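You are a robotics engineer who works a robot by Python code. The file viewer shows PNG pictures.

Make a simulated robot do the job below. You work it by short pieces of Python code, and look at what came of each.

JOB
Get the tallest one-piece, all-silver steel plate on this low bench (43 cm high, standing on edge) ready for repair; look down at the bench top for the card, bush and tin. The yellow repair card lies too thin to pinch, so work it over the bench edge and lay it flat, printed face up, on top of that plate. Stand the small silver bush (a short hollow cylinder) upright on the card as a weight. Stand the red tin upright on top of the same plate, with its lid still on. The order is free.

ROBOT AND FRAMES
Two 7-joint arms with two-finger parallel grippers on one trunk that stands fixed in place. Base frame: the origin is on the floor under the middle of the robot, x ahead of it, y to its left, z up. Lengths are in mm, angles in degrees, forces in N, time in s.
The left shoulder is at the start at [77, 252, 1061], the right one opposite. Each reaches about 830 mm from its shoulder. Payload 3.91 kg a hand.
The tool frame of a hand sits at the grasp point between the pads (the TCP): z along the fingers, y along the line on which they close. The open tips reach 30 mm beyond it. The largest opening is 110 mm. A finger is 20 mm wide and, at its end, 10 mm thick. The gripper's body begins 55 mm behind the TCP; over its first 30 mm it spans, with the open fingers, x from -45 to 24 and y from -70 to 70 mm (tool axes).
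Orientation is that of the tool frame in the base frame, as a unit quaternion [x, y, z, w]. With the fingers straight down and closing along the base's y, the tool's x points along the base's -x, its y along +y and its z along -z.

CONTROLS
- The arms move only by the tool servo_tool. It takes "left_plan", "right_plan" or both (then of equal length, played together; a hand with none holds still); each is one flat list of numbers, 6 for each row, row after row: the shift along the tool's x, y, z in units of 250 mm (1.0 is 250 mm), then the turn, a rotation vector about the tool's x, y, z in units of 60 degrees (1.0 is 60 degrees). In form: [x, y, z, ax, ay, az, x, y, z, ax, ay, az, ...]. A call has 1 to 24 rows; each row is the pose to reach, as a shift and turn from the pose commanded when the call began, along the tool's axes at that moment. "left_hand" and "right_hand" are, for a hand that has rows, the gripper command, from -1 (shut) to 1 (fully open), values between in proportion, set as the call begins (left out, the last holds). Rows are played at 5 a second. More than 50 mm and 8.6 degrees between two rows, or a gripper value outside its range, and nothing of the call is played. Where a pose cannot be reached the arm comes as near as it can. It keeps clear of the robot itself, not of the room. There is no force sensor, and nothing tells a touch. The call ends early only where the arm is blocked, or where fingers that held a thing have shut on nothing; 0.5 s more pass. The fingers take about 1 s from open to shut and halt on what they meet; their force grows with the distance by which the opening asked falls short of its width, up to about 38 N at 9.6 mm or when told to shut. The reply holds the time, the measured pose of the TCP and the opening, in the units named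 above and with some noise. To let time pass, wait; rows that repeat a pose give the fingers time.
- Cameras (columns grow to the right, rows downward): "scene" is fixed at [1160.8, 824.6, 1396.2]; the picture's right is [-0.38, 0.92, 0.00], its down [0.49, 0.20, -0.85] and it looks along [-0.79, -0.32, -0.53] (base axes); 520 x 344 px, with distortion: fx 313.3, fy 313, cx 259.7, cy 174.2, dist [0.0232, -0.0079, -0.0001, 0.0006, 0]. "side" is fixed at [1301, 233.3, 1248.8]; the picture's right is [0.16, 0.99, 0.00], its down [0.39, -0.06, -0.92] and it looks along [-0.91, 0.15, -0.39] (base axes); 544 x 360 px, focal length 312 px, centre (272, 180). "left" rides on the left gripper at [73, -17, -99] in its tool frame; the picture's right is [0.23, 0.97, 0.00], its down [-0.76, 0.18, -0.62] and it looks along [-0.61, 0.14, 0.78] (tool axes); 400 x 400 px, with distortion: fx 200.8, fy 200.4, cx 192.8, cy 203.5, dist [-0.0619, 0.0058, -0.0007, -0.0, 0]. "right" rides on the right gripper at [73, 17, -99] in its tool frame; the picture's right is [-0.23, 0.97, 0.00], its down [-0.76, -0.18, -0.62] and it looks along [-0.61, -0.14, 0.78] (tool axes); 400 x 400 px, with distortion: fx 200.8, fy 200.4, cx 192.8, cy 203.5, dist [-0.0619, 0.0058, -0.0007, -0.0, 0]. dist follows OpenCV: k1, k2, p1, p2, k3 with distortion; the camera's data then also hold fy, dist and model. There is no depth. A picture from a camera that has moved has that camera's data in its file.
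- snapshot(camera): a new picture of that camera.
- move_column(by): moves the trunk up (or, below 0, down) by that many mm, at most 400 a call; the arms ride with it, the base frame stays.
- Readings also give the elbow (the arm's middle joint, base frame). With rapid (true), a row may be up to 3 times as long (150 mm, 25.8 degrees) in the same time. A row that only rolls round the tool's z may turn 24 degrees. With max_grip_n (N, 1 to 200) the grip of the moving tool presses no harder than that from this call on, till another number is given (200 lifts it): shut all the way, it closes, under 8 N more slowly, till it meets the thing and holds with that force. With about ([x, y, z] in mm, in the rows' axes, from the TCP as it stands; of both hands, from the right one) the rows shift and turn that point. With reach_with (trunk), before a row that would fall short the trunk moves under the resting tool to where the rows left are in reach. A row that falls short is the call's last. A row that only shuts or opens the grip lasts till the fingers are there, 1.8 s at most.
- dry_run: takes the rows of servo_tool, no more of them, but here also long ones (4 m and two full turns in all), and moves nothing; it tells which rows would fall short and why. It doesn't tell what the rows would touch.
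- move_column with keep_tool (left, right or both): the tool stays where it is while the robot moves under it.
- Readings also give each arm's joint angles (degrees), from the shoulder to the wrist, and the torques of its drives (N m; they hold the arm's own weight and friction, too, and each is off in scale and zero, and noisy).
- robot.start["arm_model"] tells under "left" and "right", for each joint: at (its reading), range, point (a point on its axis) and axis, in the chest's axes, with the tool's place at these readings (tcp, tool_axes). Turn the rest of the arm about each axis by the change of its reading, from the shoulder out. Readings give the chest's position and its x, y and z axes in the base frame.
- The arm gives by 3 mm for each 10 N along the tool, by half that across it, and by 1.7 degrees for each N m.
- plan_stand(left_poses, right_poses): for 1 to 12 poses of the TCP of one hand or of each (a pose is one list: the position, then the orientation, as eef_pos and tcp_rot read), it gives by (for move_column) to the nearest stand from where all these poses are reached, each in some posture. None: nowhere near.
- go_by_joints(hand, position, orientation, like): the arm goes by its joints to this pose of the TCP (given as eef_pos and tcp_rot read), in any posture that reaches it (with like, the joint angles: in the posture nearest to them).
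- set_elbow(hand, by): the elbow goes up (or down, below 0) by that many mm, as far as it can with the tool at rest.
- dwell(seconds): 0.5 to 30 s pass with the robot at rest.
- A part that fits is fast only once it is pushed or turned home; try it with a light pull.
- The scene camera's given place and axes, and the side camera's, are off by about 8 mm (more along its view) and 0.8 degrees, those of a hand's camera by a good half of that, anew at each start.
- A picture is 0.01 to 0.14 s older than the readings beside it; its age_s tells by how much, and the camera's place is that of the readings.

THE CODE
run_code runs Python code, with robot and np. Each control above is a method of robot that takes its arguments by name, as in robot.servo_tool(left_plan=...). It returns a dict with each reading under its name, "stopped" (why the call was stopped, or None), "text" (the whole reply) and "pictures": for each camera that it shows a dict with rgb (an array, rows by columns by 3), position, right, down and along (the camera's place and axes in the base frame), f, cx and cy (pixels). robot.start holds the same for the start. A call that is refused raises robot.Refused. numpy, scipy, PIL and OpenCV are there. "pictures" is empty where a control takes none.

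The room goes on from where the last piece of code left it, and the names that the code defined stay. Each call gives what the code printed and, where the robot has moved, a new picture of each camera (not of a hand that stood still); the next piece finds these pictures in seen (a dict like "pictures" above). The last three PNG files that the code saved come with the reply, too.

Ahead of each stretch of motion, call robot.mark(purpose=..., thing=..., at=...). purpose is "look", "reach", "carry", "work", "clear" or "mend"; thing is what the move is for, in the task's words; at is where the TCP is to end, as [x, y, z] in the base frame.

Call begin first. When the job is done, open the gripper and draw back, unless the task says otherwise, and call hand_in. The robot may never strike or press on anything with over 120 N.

Request:
begin()

```text
The code runs in /workdir/runs/start0.
clock: 0.0
left_eef_pos: [277.3, 403.8, 1176.9]
left_tcp_rot: [0.0, 1.0, 0.0, -0.001]
left_opening: 110.0
left_joint angles: [54.6, 117.7, 20.5, 114.5, -43.9, 113.9, -145.7]
left_joint torques: [3.04, 9.43, 5.5, -3.22, 0.05, -0.27, -0.04]
left_elbow: [40.8, 539.6, 1224.0]
right_eef_pos: [359.7, 67.2, 1211.4]
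right_tcp_rot: [0.0, 1.0, 0.0, 0.001]
right_opening: 109.9
right_joint angles: [156.9, -3.5, -67.5, 74.4, -58.8, 115.2, -88.0]
right_joint torques: [11.52, 3.6, 4.66, -1.97, 0.2, 0.02, -0.13]
right_elbow: [342.2, -204.2, 1258.5]
trunk travel left (down, up): [-323.0, 191.0]
chest position: [60.1, -0.3, 1071.6]
chest axes: [[0.8449, 0.0, -0.535], [0.0, 1.0, 0.0], [0.535, 0.0, 0.8449]]
at 0 s; pictures: scene, right, left, side
```

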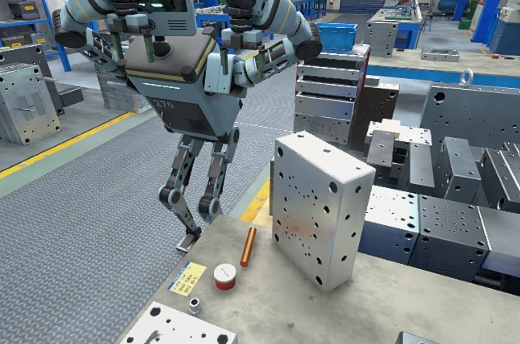

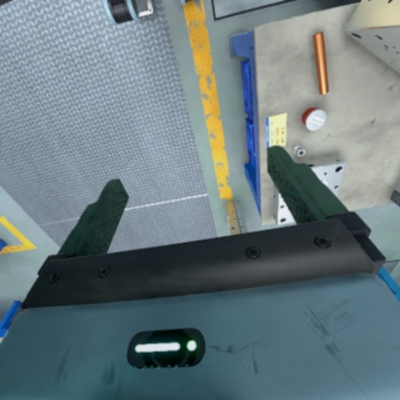

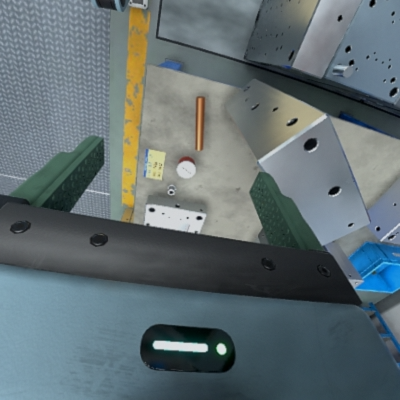

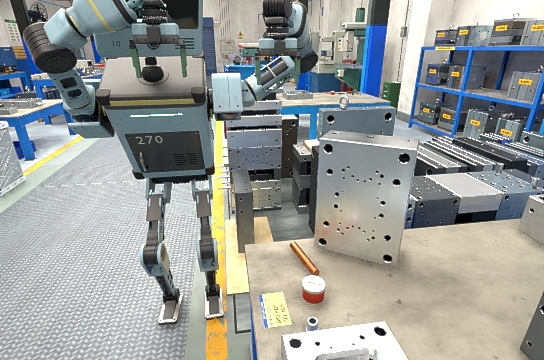

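```python
import cv2, json
from PIL import Image
S=robot.start
print(S.keys())
for k,v in S['pictures'].items():
    print(k,{a:(b if a!='rgb' else b.shape) for a,b in v.items()})
print(json.dumps(S['arm_model'],default=lambda o:o.tolist()))
def up(p,name,box=None,s=3):
    im=p['rgb'] if isinstance(p,dict) else p
    if box: im=im[box[1]:box[3],box[0]:box[2]]
    im=cv2.resize(im,None,fx=s,fy=s,interpolation=cv2.INTER_CUBIC)
    Image.fromarray(im).save(name)
up(S['pictures']['scene'],'a.png',s=3)
up(S['pictures']['side'],'b.png',s=3)
up(S['pictures']['left'],'c.png',s=3)
```

```text
dict_keys(['stopped', 'text', 'clock', 'left_eef_pos', 'left_tcp_rot', 'left_opening', 'left_joint angles', 'left_joint torques', 'left_elbow', 'right_eef_pos', 'right_tcp_rot', 'right_opening', 'right_joint angles', 'right_joint torques', 'right_elbow', 'trunk travel left (down, up)', 'chest position', 'chest axes', 'pictures', 'arm_model'])
scene {'position': array([1160.8,  824.6, 1396.2]), 'right': array([-0.3804,  0.9248,  0.    ]), 'down': array([ 0.4874,  0.2005, -0.8498]), 'along': array([-0.7859, -0.3233, -0.5271]), 'f': 313.3, 'cx': 259.7, 'cy': 174.2, 'fy': 313.0, 'dist': array([ 0.0232, -0.0079, -0.0001,  0.0006,  0.    ]), 'model': 'radial', 'age_s': 0.107, 'rgb': (344, 520, 3)}
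right {'position': array([ 284.9,   86.9, 1312.4]), 'right': array([0.2266, 0.974 , 0.0011]), 'down': array([ 0.7607, -0.1777,  0.6243]), 'along': array([ 0.6083, -0.1406, -0.7812]), 'f': 200.8, 'cx': 192.8, 'cy': 203.5, 'fy': 200.4, 'dist': array([-0.0619,  0.0058, -0.0007, -0.    ,  0.    ]), 'model': 'radial', 'age_s': 0.106, 'rgb': (400, 400, 3)}
left {'position': array([ 203.5,  388.6, 1273.7]), 'right': array([-2.267e-01,  9.740e-01,  4.000e-04]), 'down': array([0.762 , 0.1771, 0.6229]), 'along': array([ 0.6067,  0.1415, -0.7822]), 'f': 200.8, 'cx': 192.8, 'cy': 203.5, 'fy': 200.4, 'dist': array([-0.0619,  0.0058, -0.0007, -0.    ,  0.    ]), 'model': 'radial', 'age_s': 0.098, 'rgb': (400, 400, 3)}
side {'position': array([1301. ,  233.3, 1248.8]), 'right': array([0.1609, 0.987 , 0.    ]), 'down': array([ 0.3882, -0.0633, -0.9194]), 'along': array([-0.9074,  0.1479, -0.3934]), 'f': 311.9, 'cx': 272.0, 'cy': 180.0, 'age_s': 0.097, 'rgb': (360, 544, 3)}
{"left": {"at": [54.65, 117.75, 20.5, 114.48, -43.94, 113.94, -145.68], "range": [[-66.0, 170.0], [-23.0, 147.0], [-147.0, 147.0], [2.0, 144.0], [-164.0, 164.0], [-115.0, 115.0], [-172.0, 172.0]], "point": [[20.0, 182.0, 0.0], [20.0, 252.0, 0.0], [-17.9, 340.4, 26.9], [-97.7, 541.6, 118.0], [-63.1, 513.1, 210.4], [24.8, 405.5, 366.5], [54.2, 405.5, 320.0]], "axis": [[0.0, -1.0, 0.0], [0.5786, 0.0, 0.8156], [0.3797, -0.885, -0.2694], [0.8787, 0.4361, -0.1941], [-0.4206, 0.5151, -0.7468], [0.4761, 0.826, 0.3016], [-0.5351, -0.0001, 0.8448]], "slides": [false, false, false, false, false, false, false], "tcp": [126.4, 405.5, 205.9], "tool_axes": [[-0.8448, -0.0002, -0.5351], [-0.0002, 1.0, -0.0001], [0.5351, 0.0001, -0.8448]]}, "right": {"at": [156.9, -3.46, -67.52, 74.4, -58.84, 115.16, -87.99], "range": [[-66.0, 170.0],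 [-23.0, 147.0], [-147.0, 147.0], [2.0, 144.0], [-164.0, 164.0], [-115.0, 115.0], [-172.0, 172.0]], "point": [[20.0, -182.0, 0.0], [20.0, -252.0, 0.0], [59.1, -246.0, 91.7], [139.1, -204.3, 308.5], [128.5, -121.1, 367.9], [75.3, 67.9, 439.4], [104.8, 67.9, 392.9]], "axis": [[0.0, -1.0, 0.0], [0.9198, 0.0, -0.3924], [0.3917, 0.0603, 0.9181], [-0.8409, -0.3817, 0.3838], [-0.2544, 0.9046, 0.3421], [-0.8439, -0.0348, -0.5354], [0.5358, 0.0, -0.8444]], "slides": [false, false, false, false, false, false, false], "tcp": [177.1, 67.9, 278.9], "tool_axes": [[-0.8444, 0.0002, -0.5358], [0.0002, 1.0, 0.0001], [0.5358, 0.0, -0.8444]]}}
at 0 s; pictures: a.png, b.png, c.png
```

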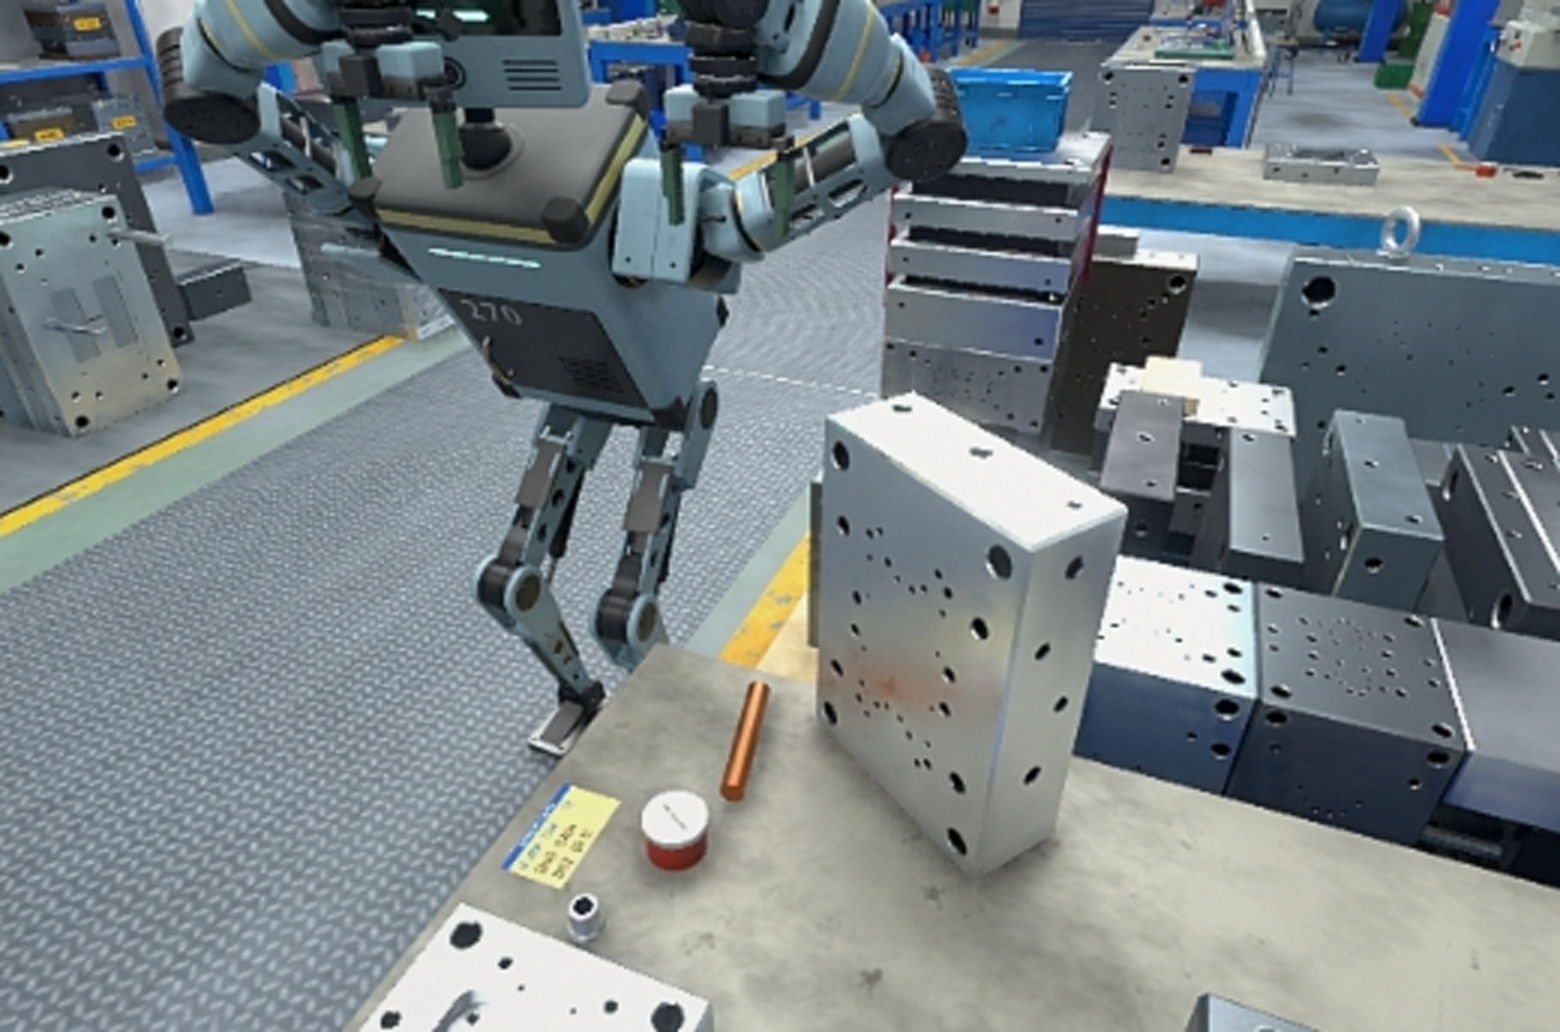

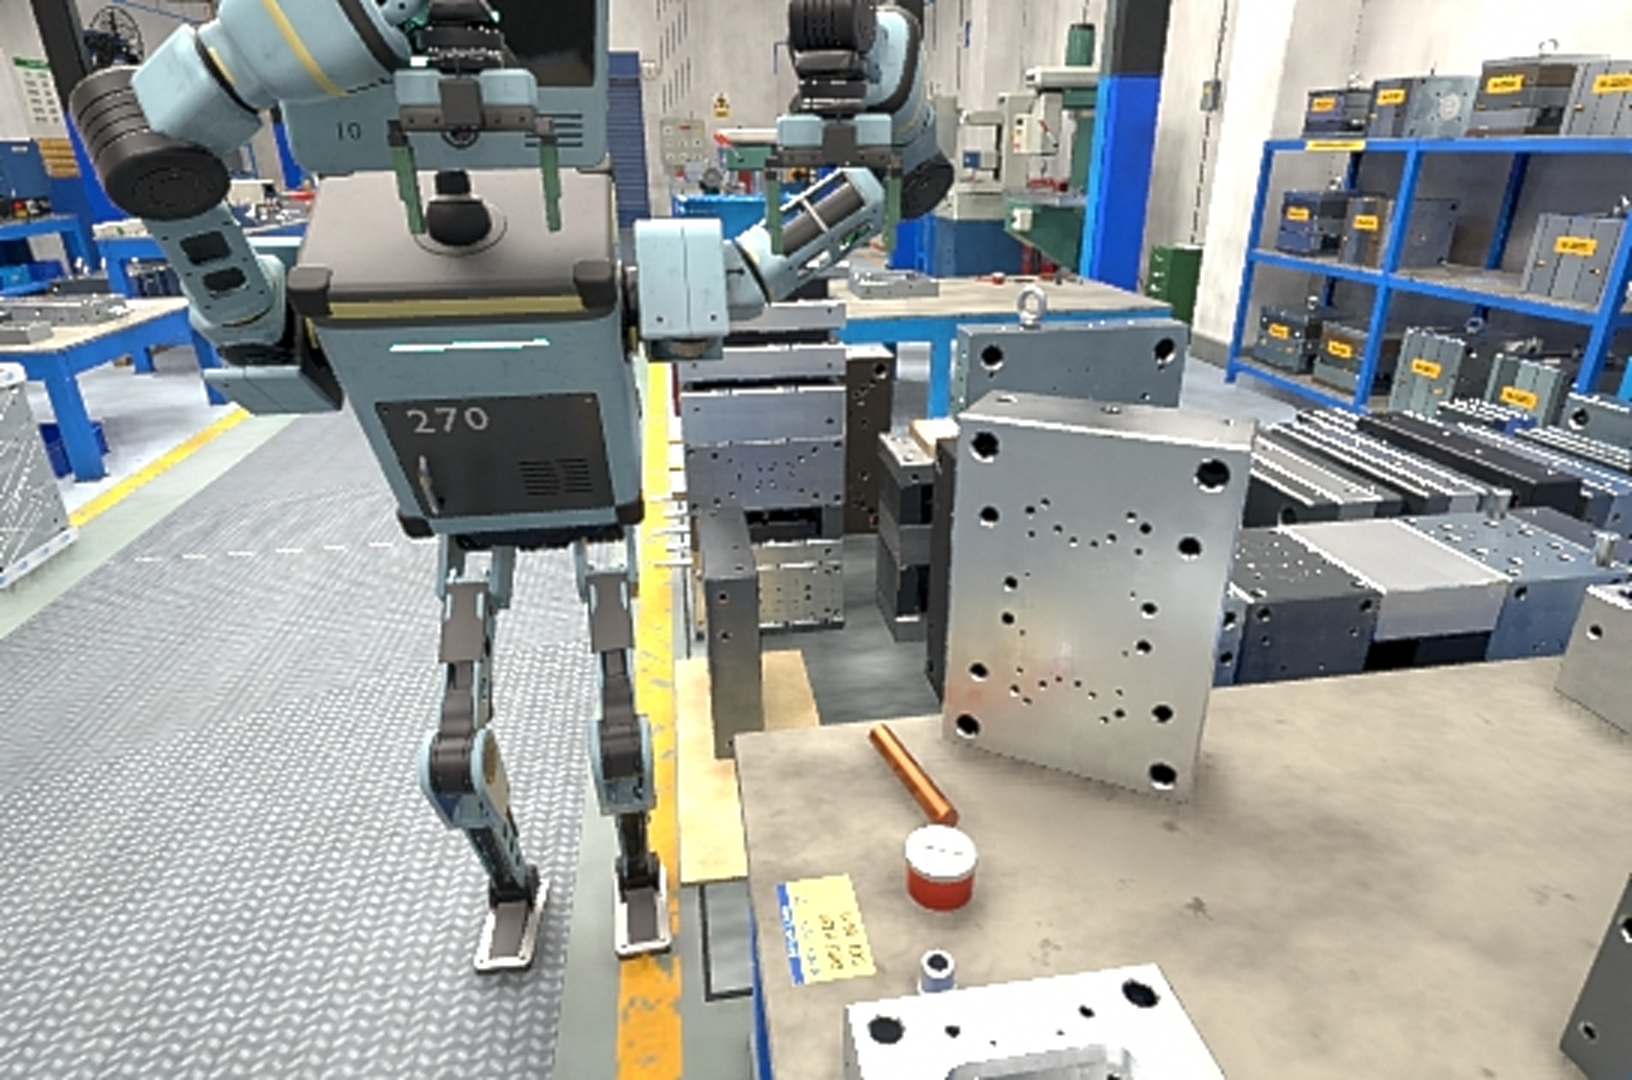

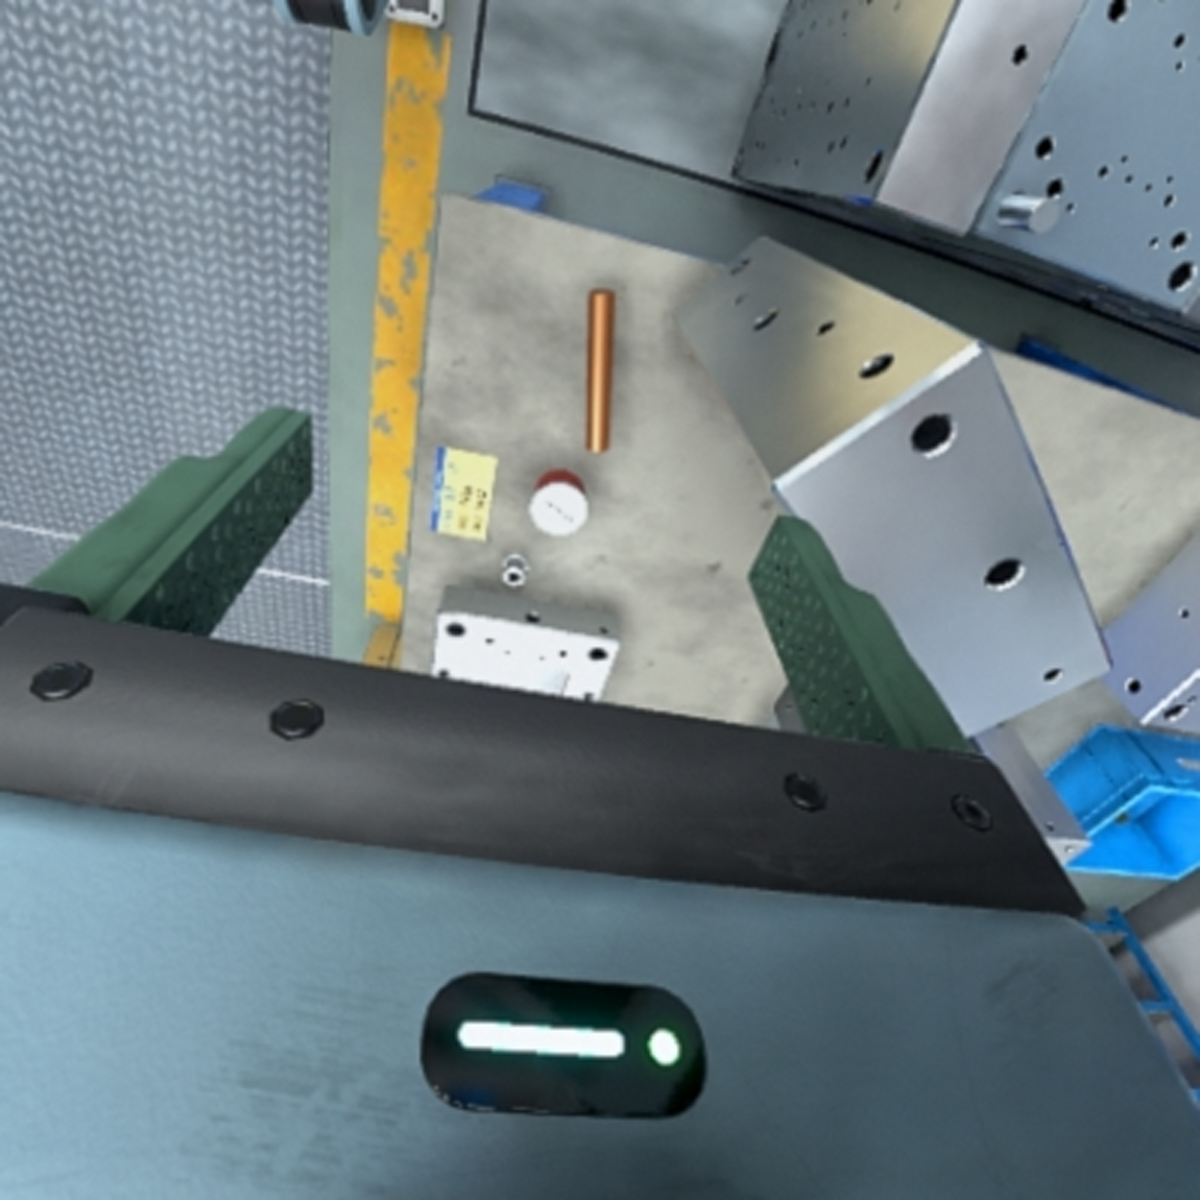

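```python
def snap(cam,n=4):
    ps=[robot.snapshot(camera=cam)['pictures'][cam] for i in range(n)]
    p=dict(ps[-1]); p['rgb']=np.clip(np.mean([q['rgb'].astype(float) for q in ps],0)+.5,0,255).astype(np.uint8)
    for k in ['position','right','down','along']:
        p[k]=np.mean([q[k] for q in ps],0)
    return p
P0={c:snap(c,6) for c in ['scene','side','left','right']}
from PIL import ImageDraw
def zoom(p,name,box,s=8,grid=10,pts=None):
    im=p['rgb'][box[1]:box[3],box[0]:box[2]]
    im=cv2.resize(im,None,fx=s,fy=s,interpolation=cv2.INTER_CUBIC)
    I=Image.fromarray(im); d=ImageDraw.Draw(I)
    if grid:
        for x in range((box[0]//grid+1)*grid,box[2],grid):
            X=(x-box[0]+.5)*s; d.line([X,0,X,8],fill=(255,0,0)); d.text((X-8,9),str(x),fill=(255,0,0))
            for y in range((box[1]//grid+1)*grid,box[3],grid):
                Y=(y-box[1]+.5)*s; d.point([X,Y],fill=(255,0,255)); d.ellipse([X-1,Y-1,X+1,Y+1],fill=(255,0,255))
        for y in range((box[1]//grid+1)*grid,box[3],grid):
            Y=(y-box[1]+.5)*s; d.line([0,Y,8,Y],fill=(255,0,0)); d.text((10,Y-5),str(y),fill=(255,0,0))
    if pts is not None:
        for (x,y) in pts:
            X=(x-box[0]+.5)*s;Y=(y-box[1]+.5)*s
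            d.line([X-5,Y,X+5,Y],fill=(0,255,0)); d.line([X,Y-5,X,Y+5],fill=(0,255,0))
    I.save(name)
zoom(P0['scene'],'a.png',(130,200,290,344),8)
zoom(P0['side'],'b.png',(235,225,395,360),8)
zoom(P0['left'],'c.png',(125,55,285,235),7)
for c in P0: print(c,P0[c]['position'])
```

```text
scene [1160.8  824.6 1396.2]
side [1301.   233.3 1248.8]
left [ 203.5  388.6 1273.7]
right [ 284.9   86.9 1312.4]
at 0 s; pictures: a.png, b.png, c.png
```

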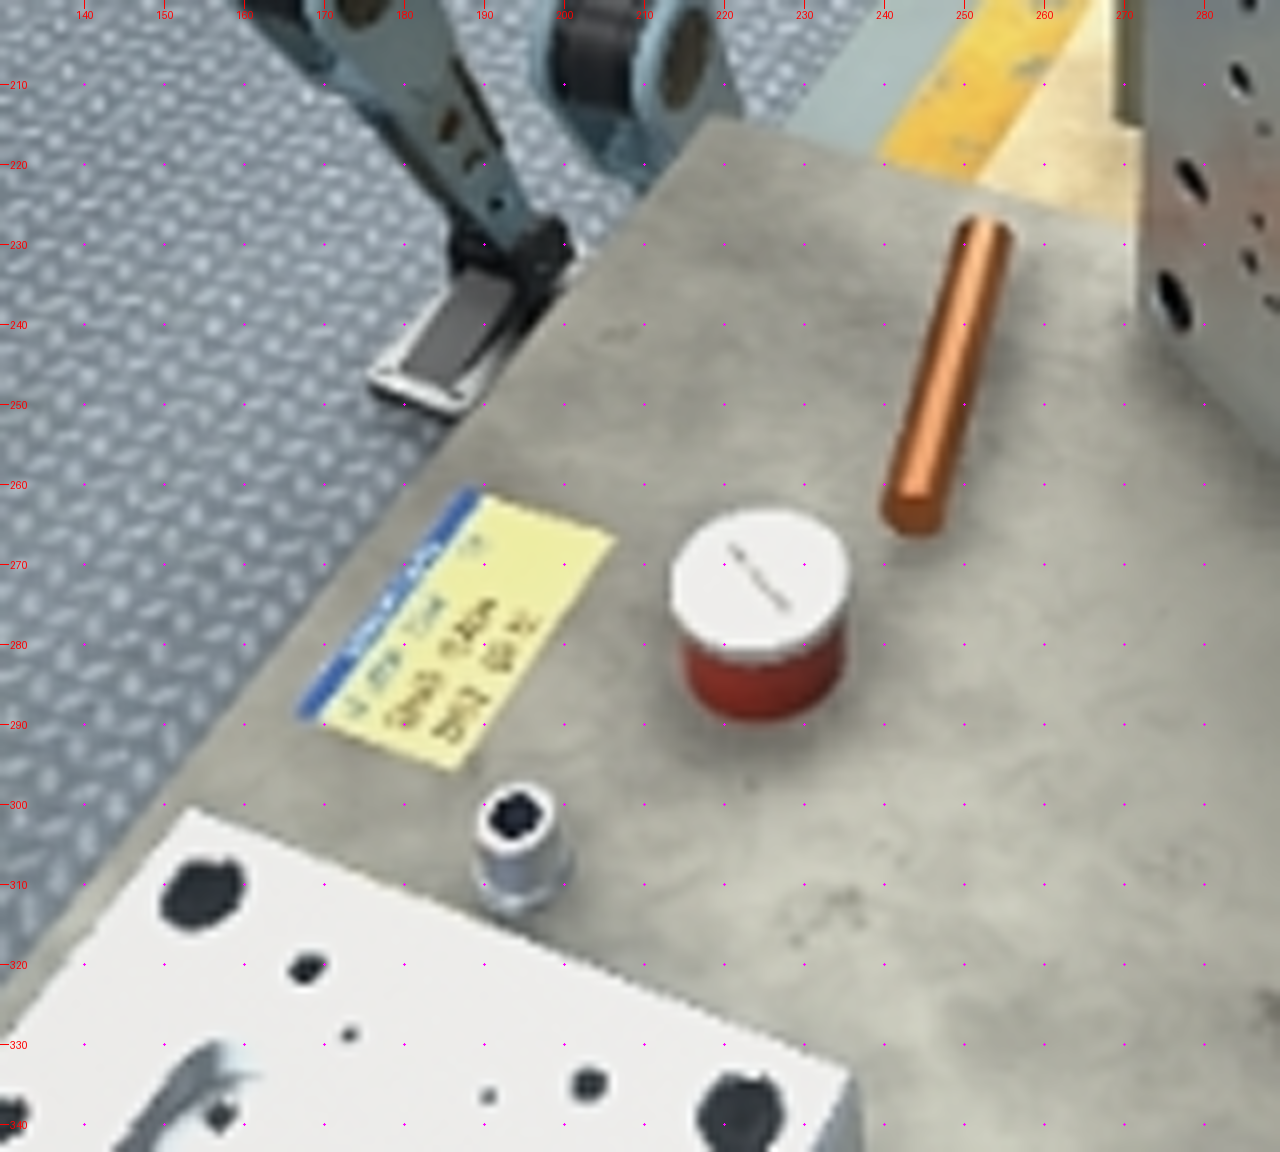

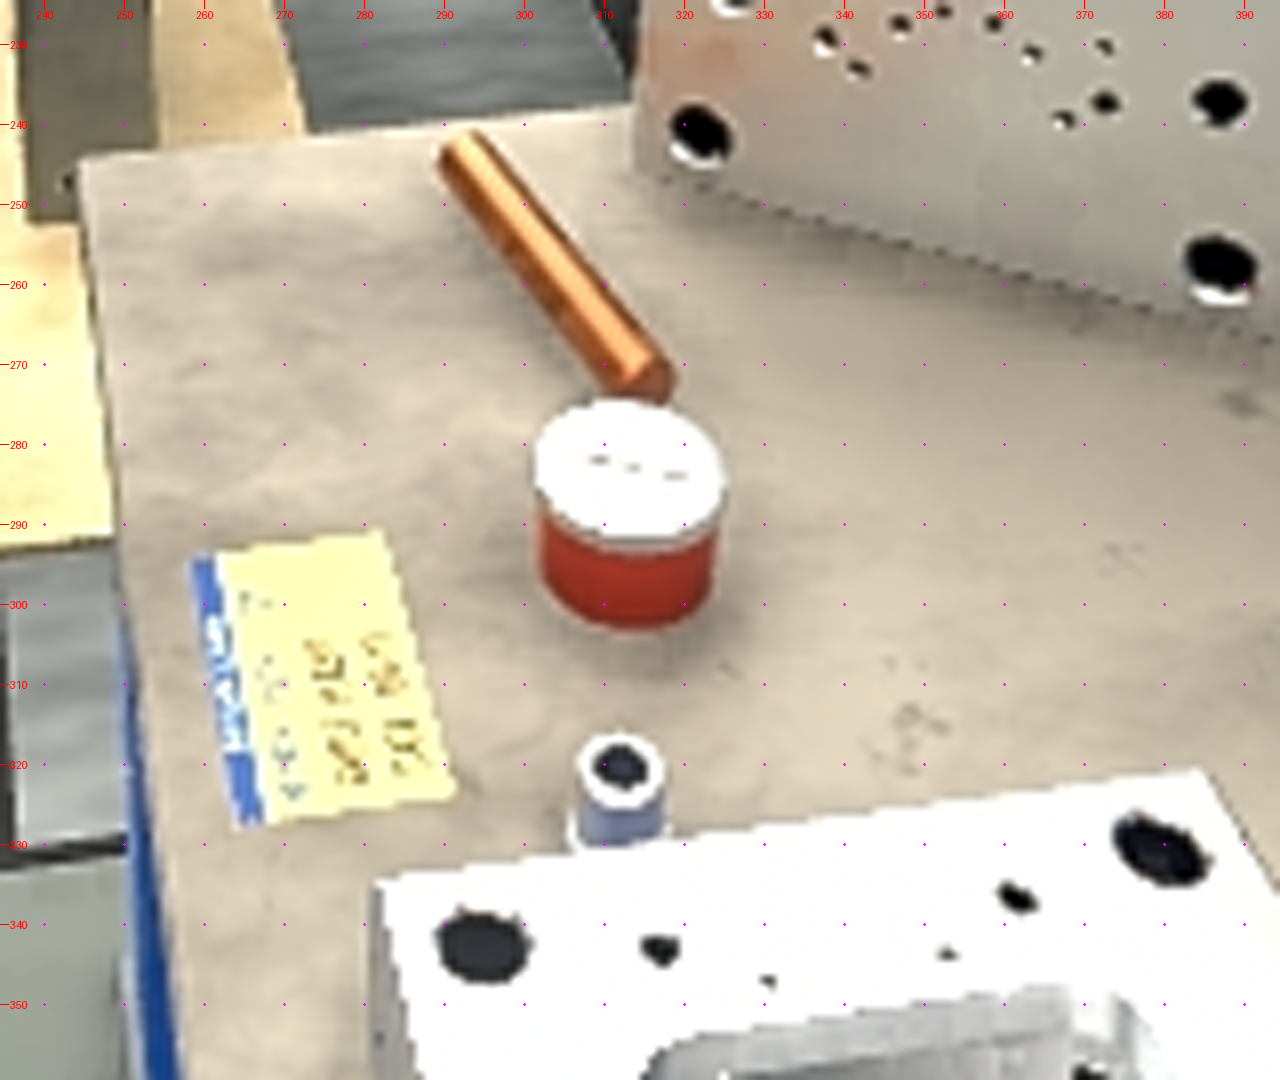

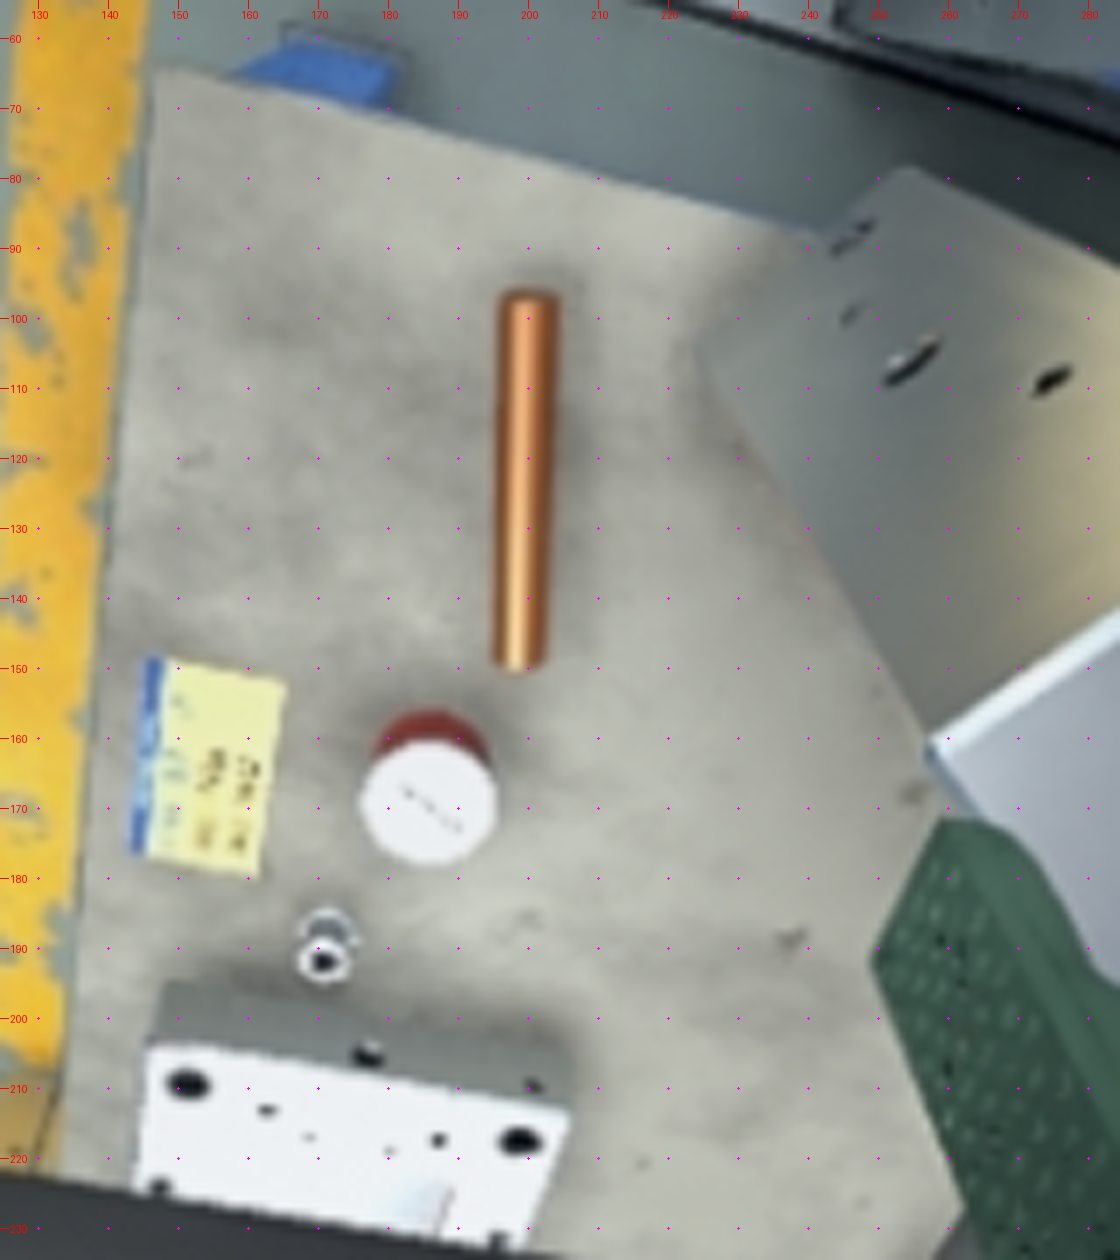

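```python
zoom(P0['right'],'a.png',(235,0,400,200),6)
zoom(P0['scene'],'b.png',(255,120,395,300),7)
zoom(P0['side'],'c.png',(300,120,440,280),7)
```

```text
at 0 s; pictures: a.png, b.png, c.png
```

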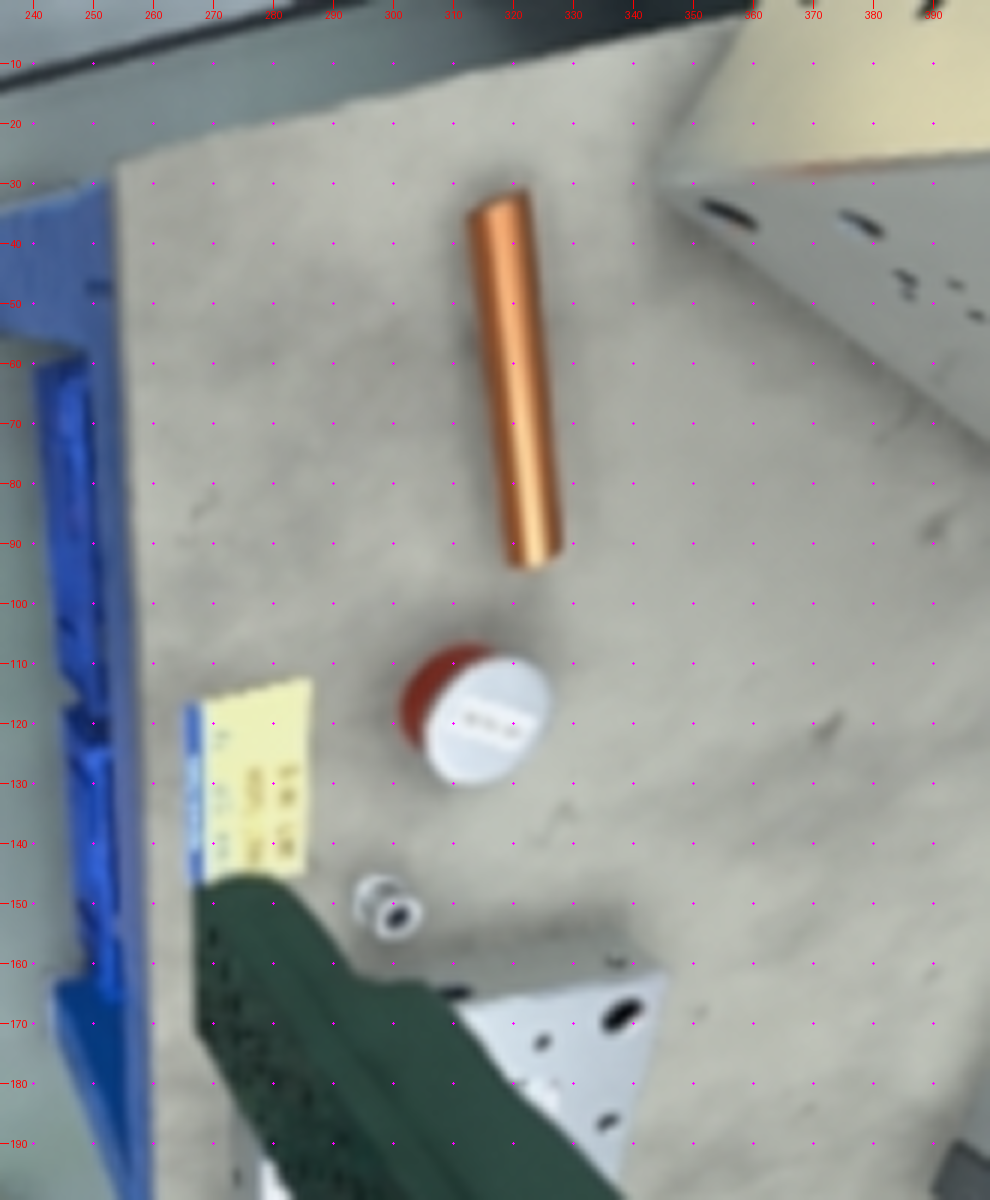

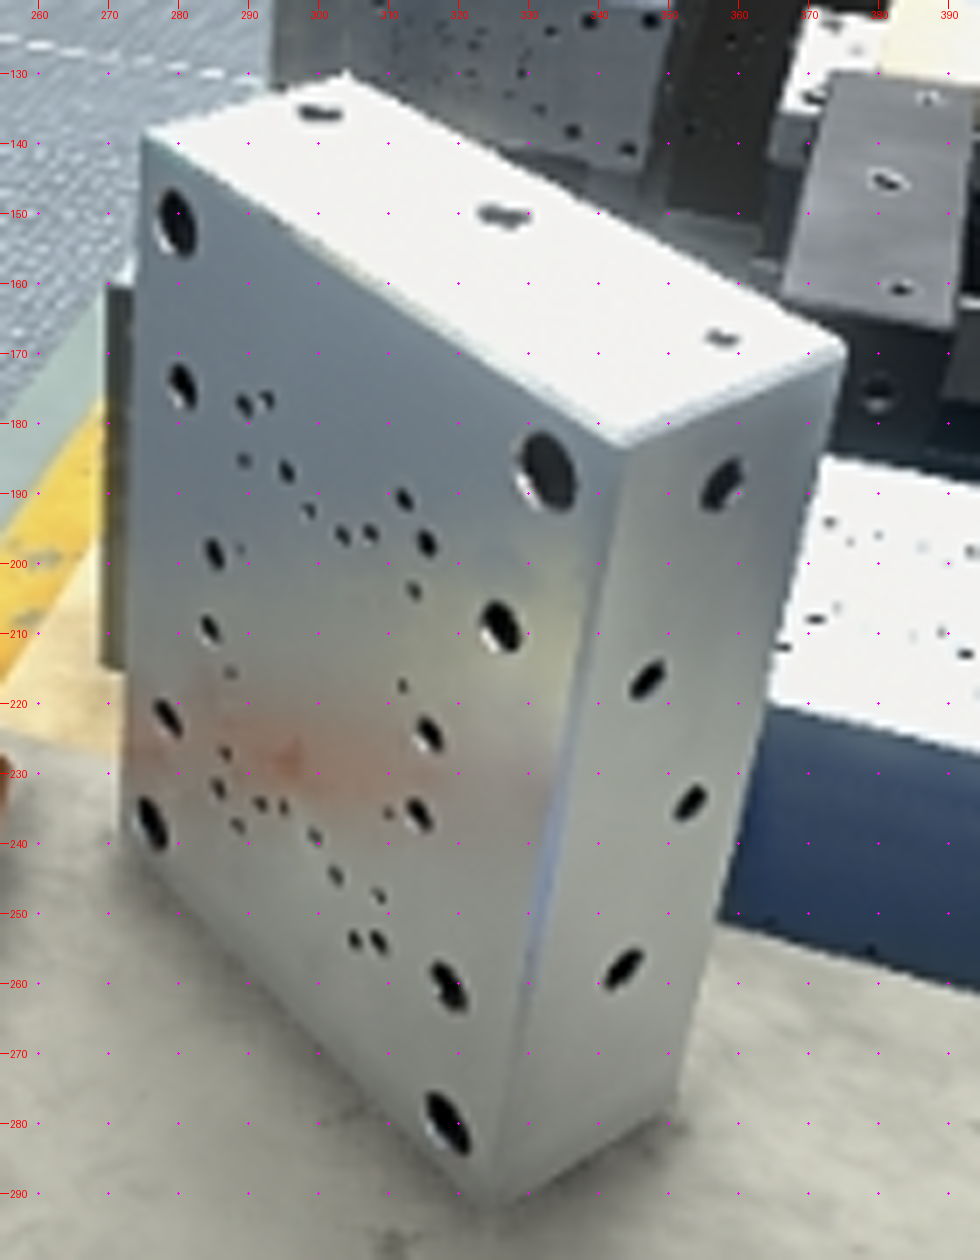

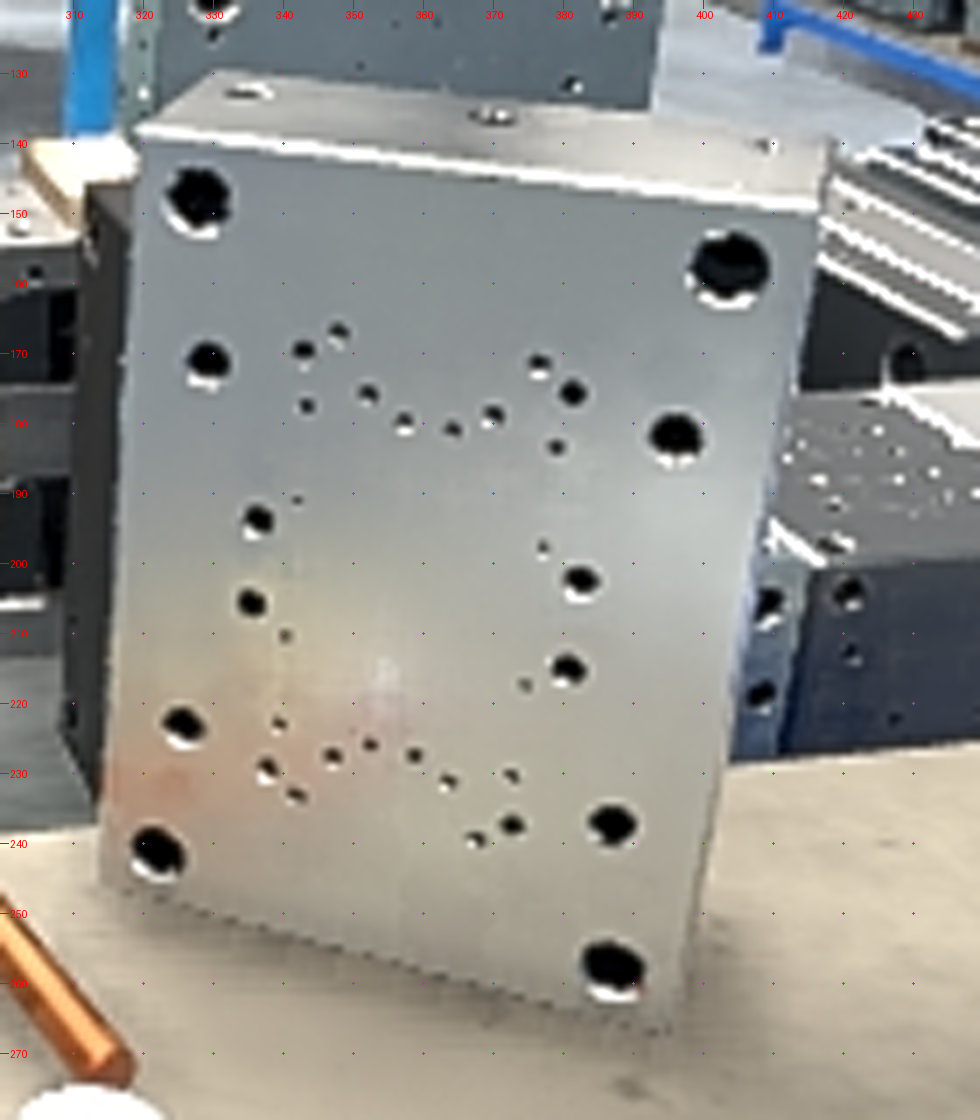

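```python
zoom(P0['left'],'a.png',(220,70,400,260),6)
zoom(P0['scene'],'b.png',(90,0,290,100),7)
zoom(P0['side'],'c.png',(115,0,325,100),7)
```

```text
at 0 s; pictures: a.png, b.png, c.png
```

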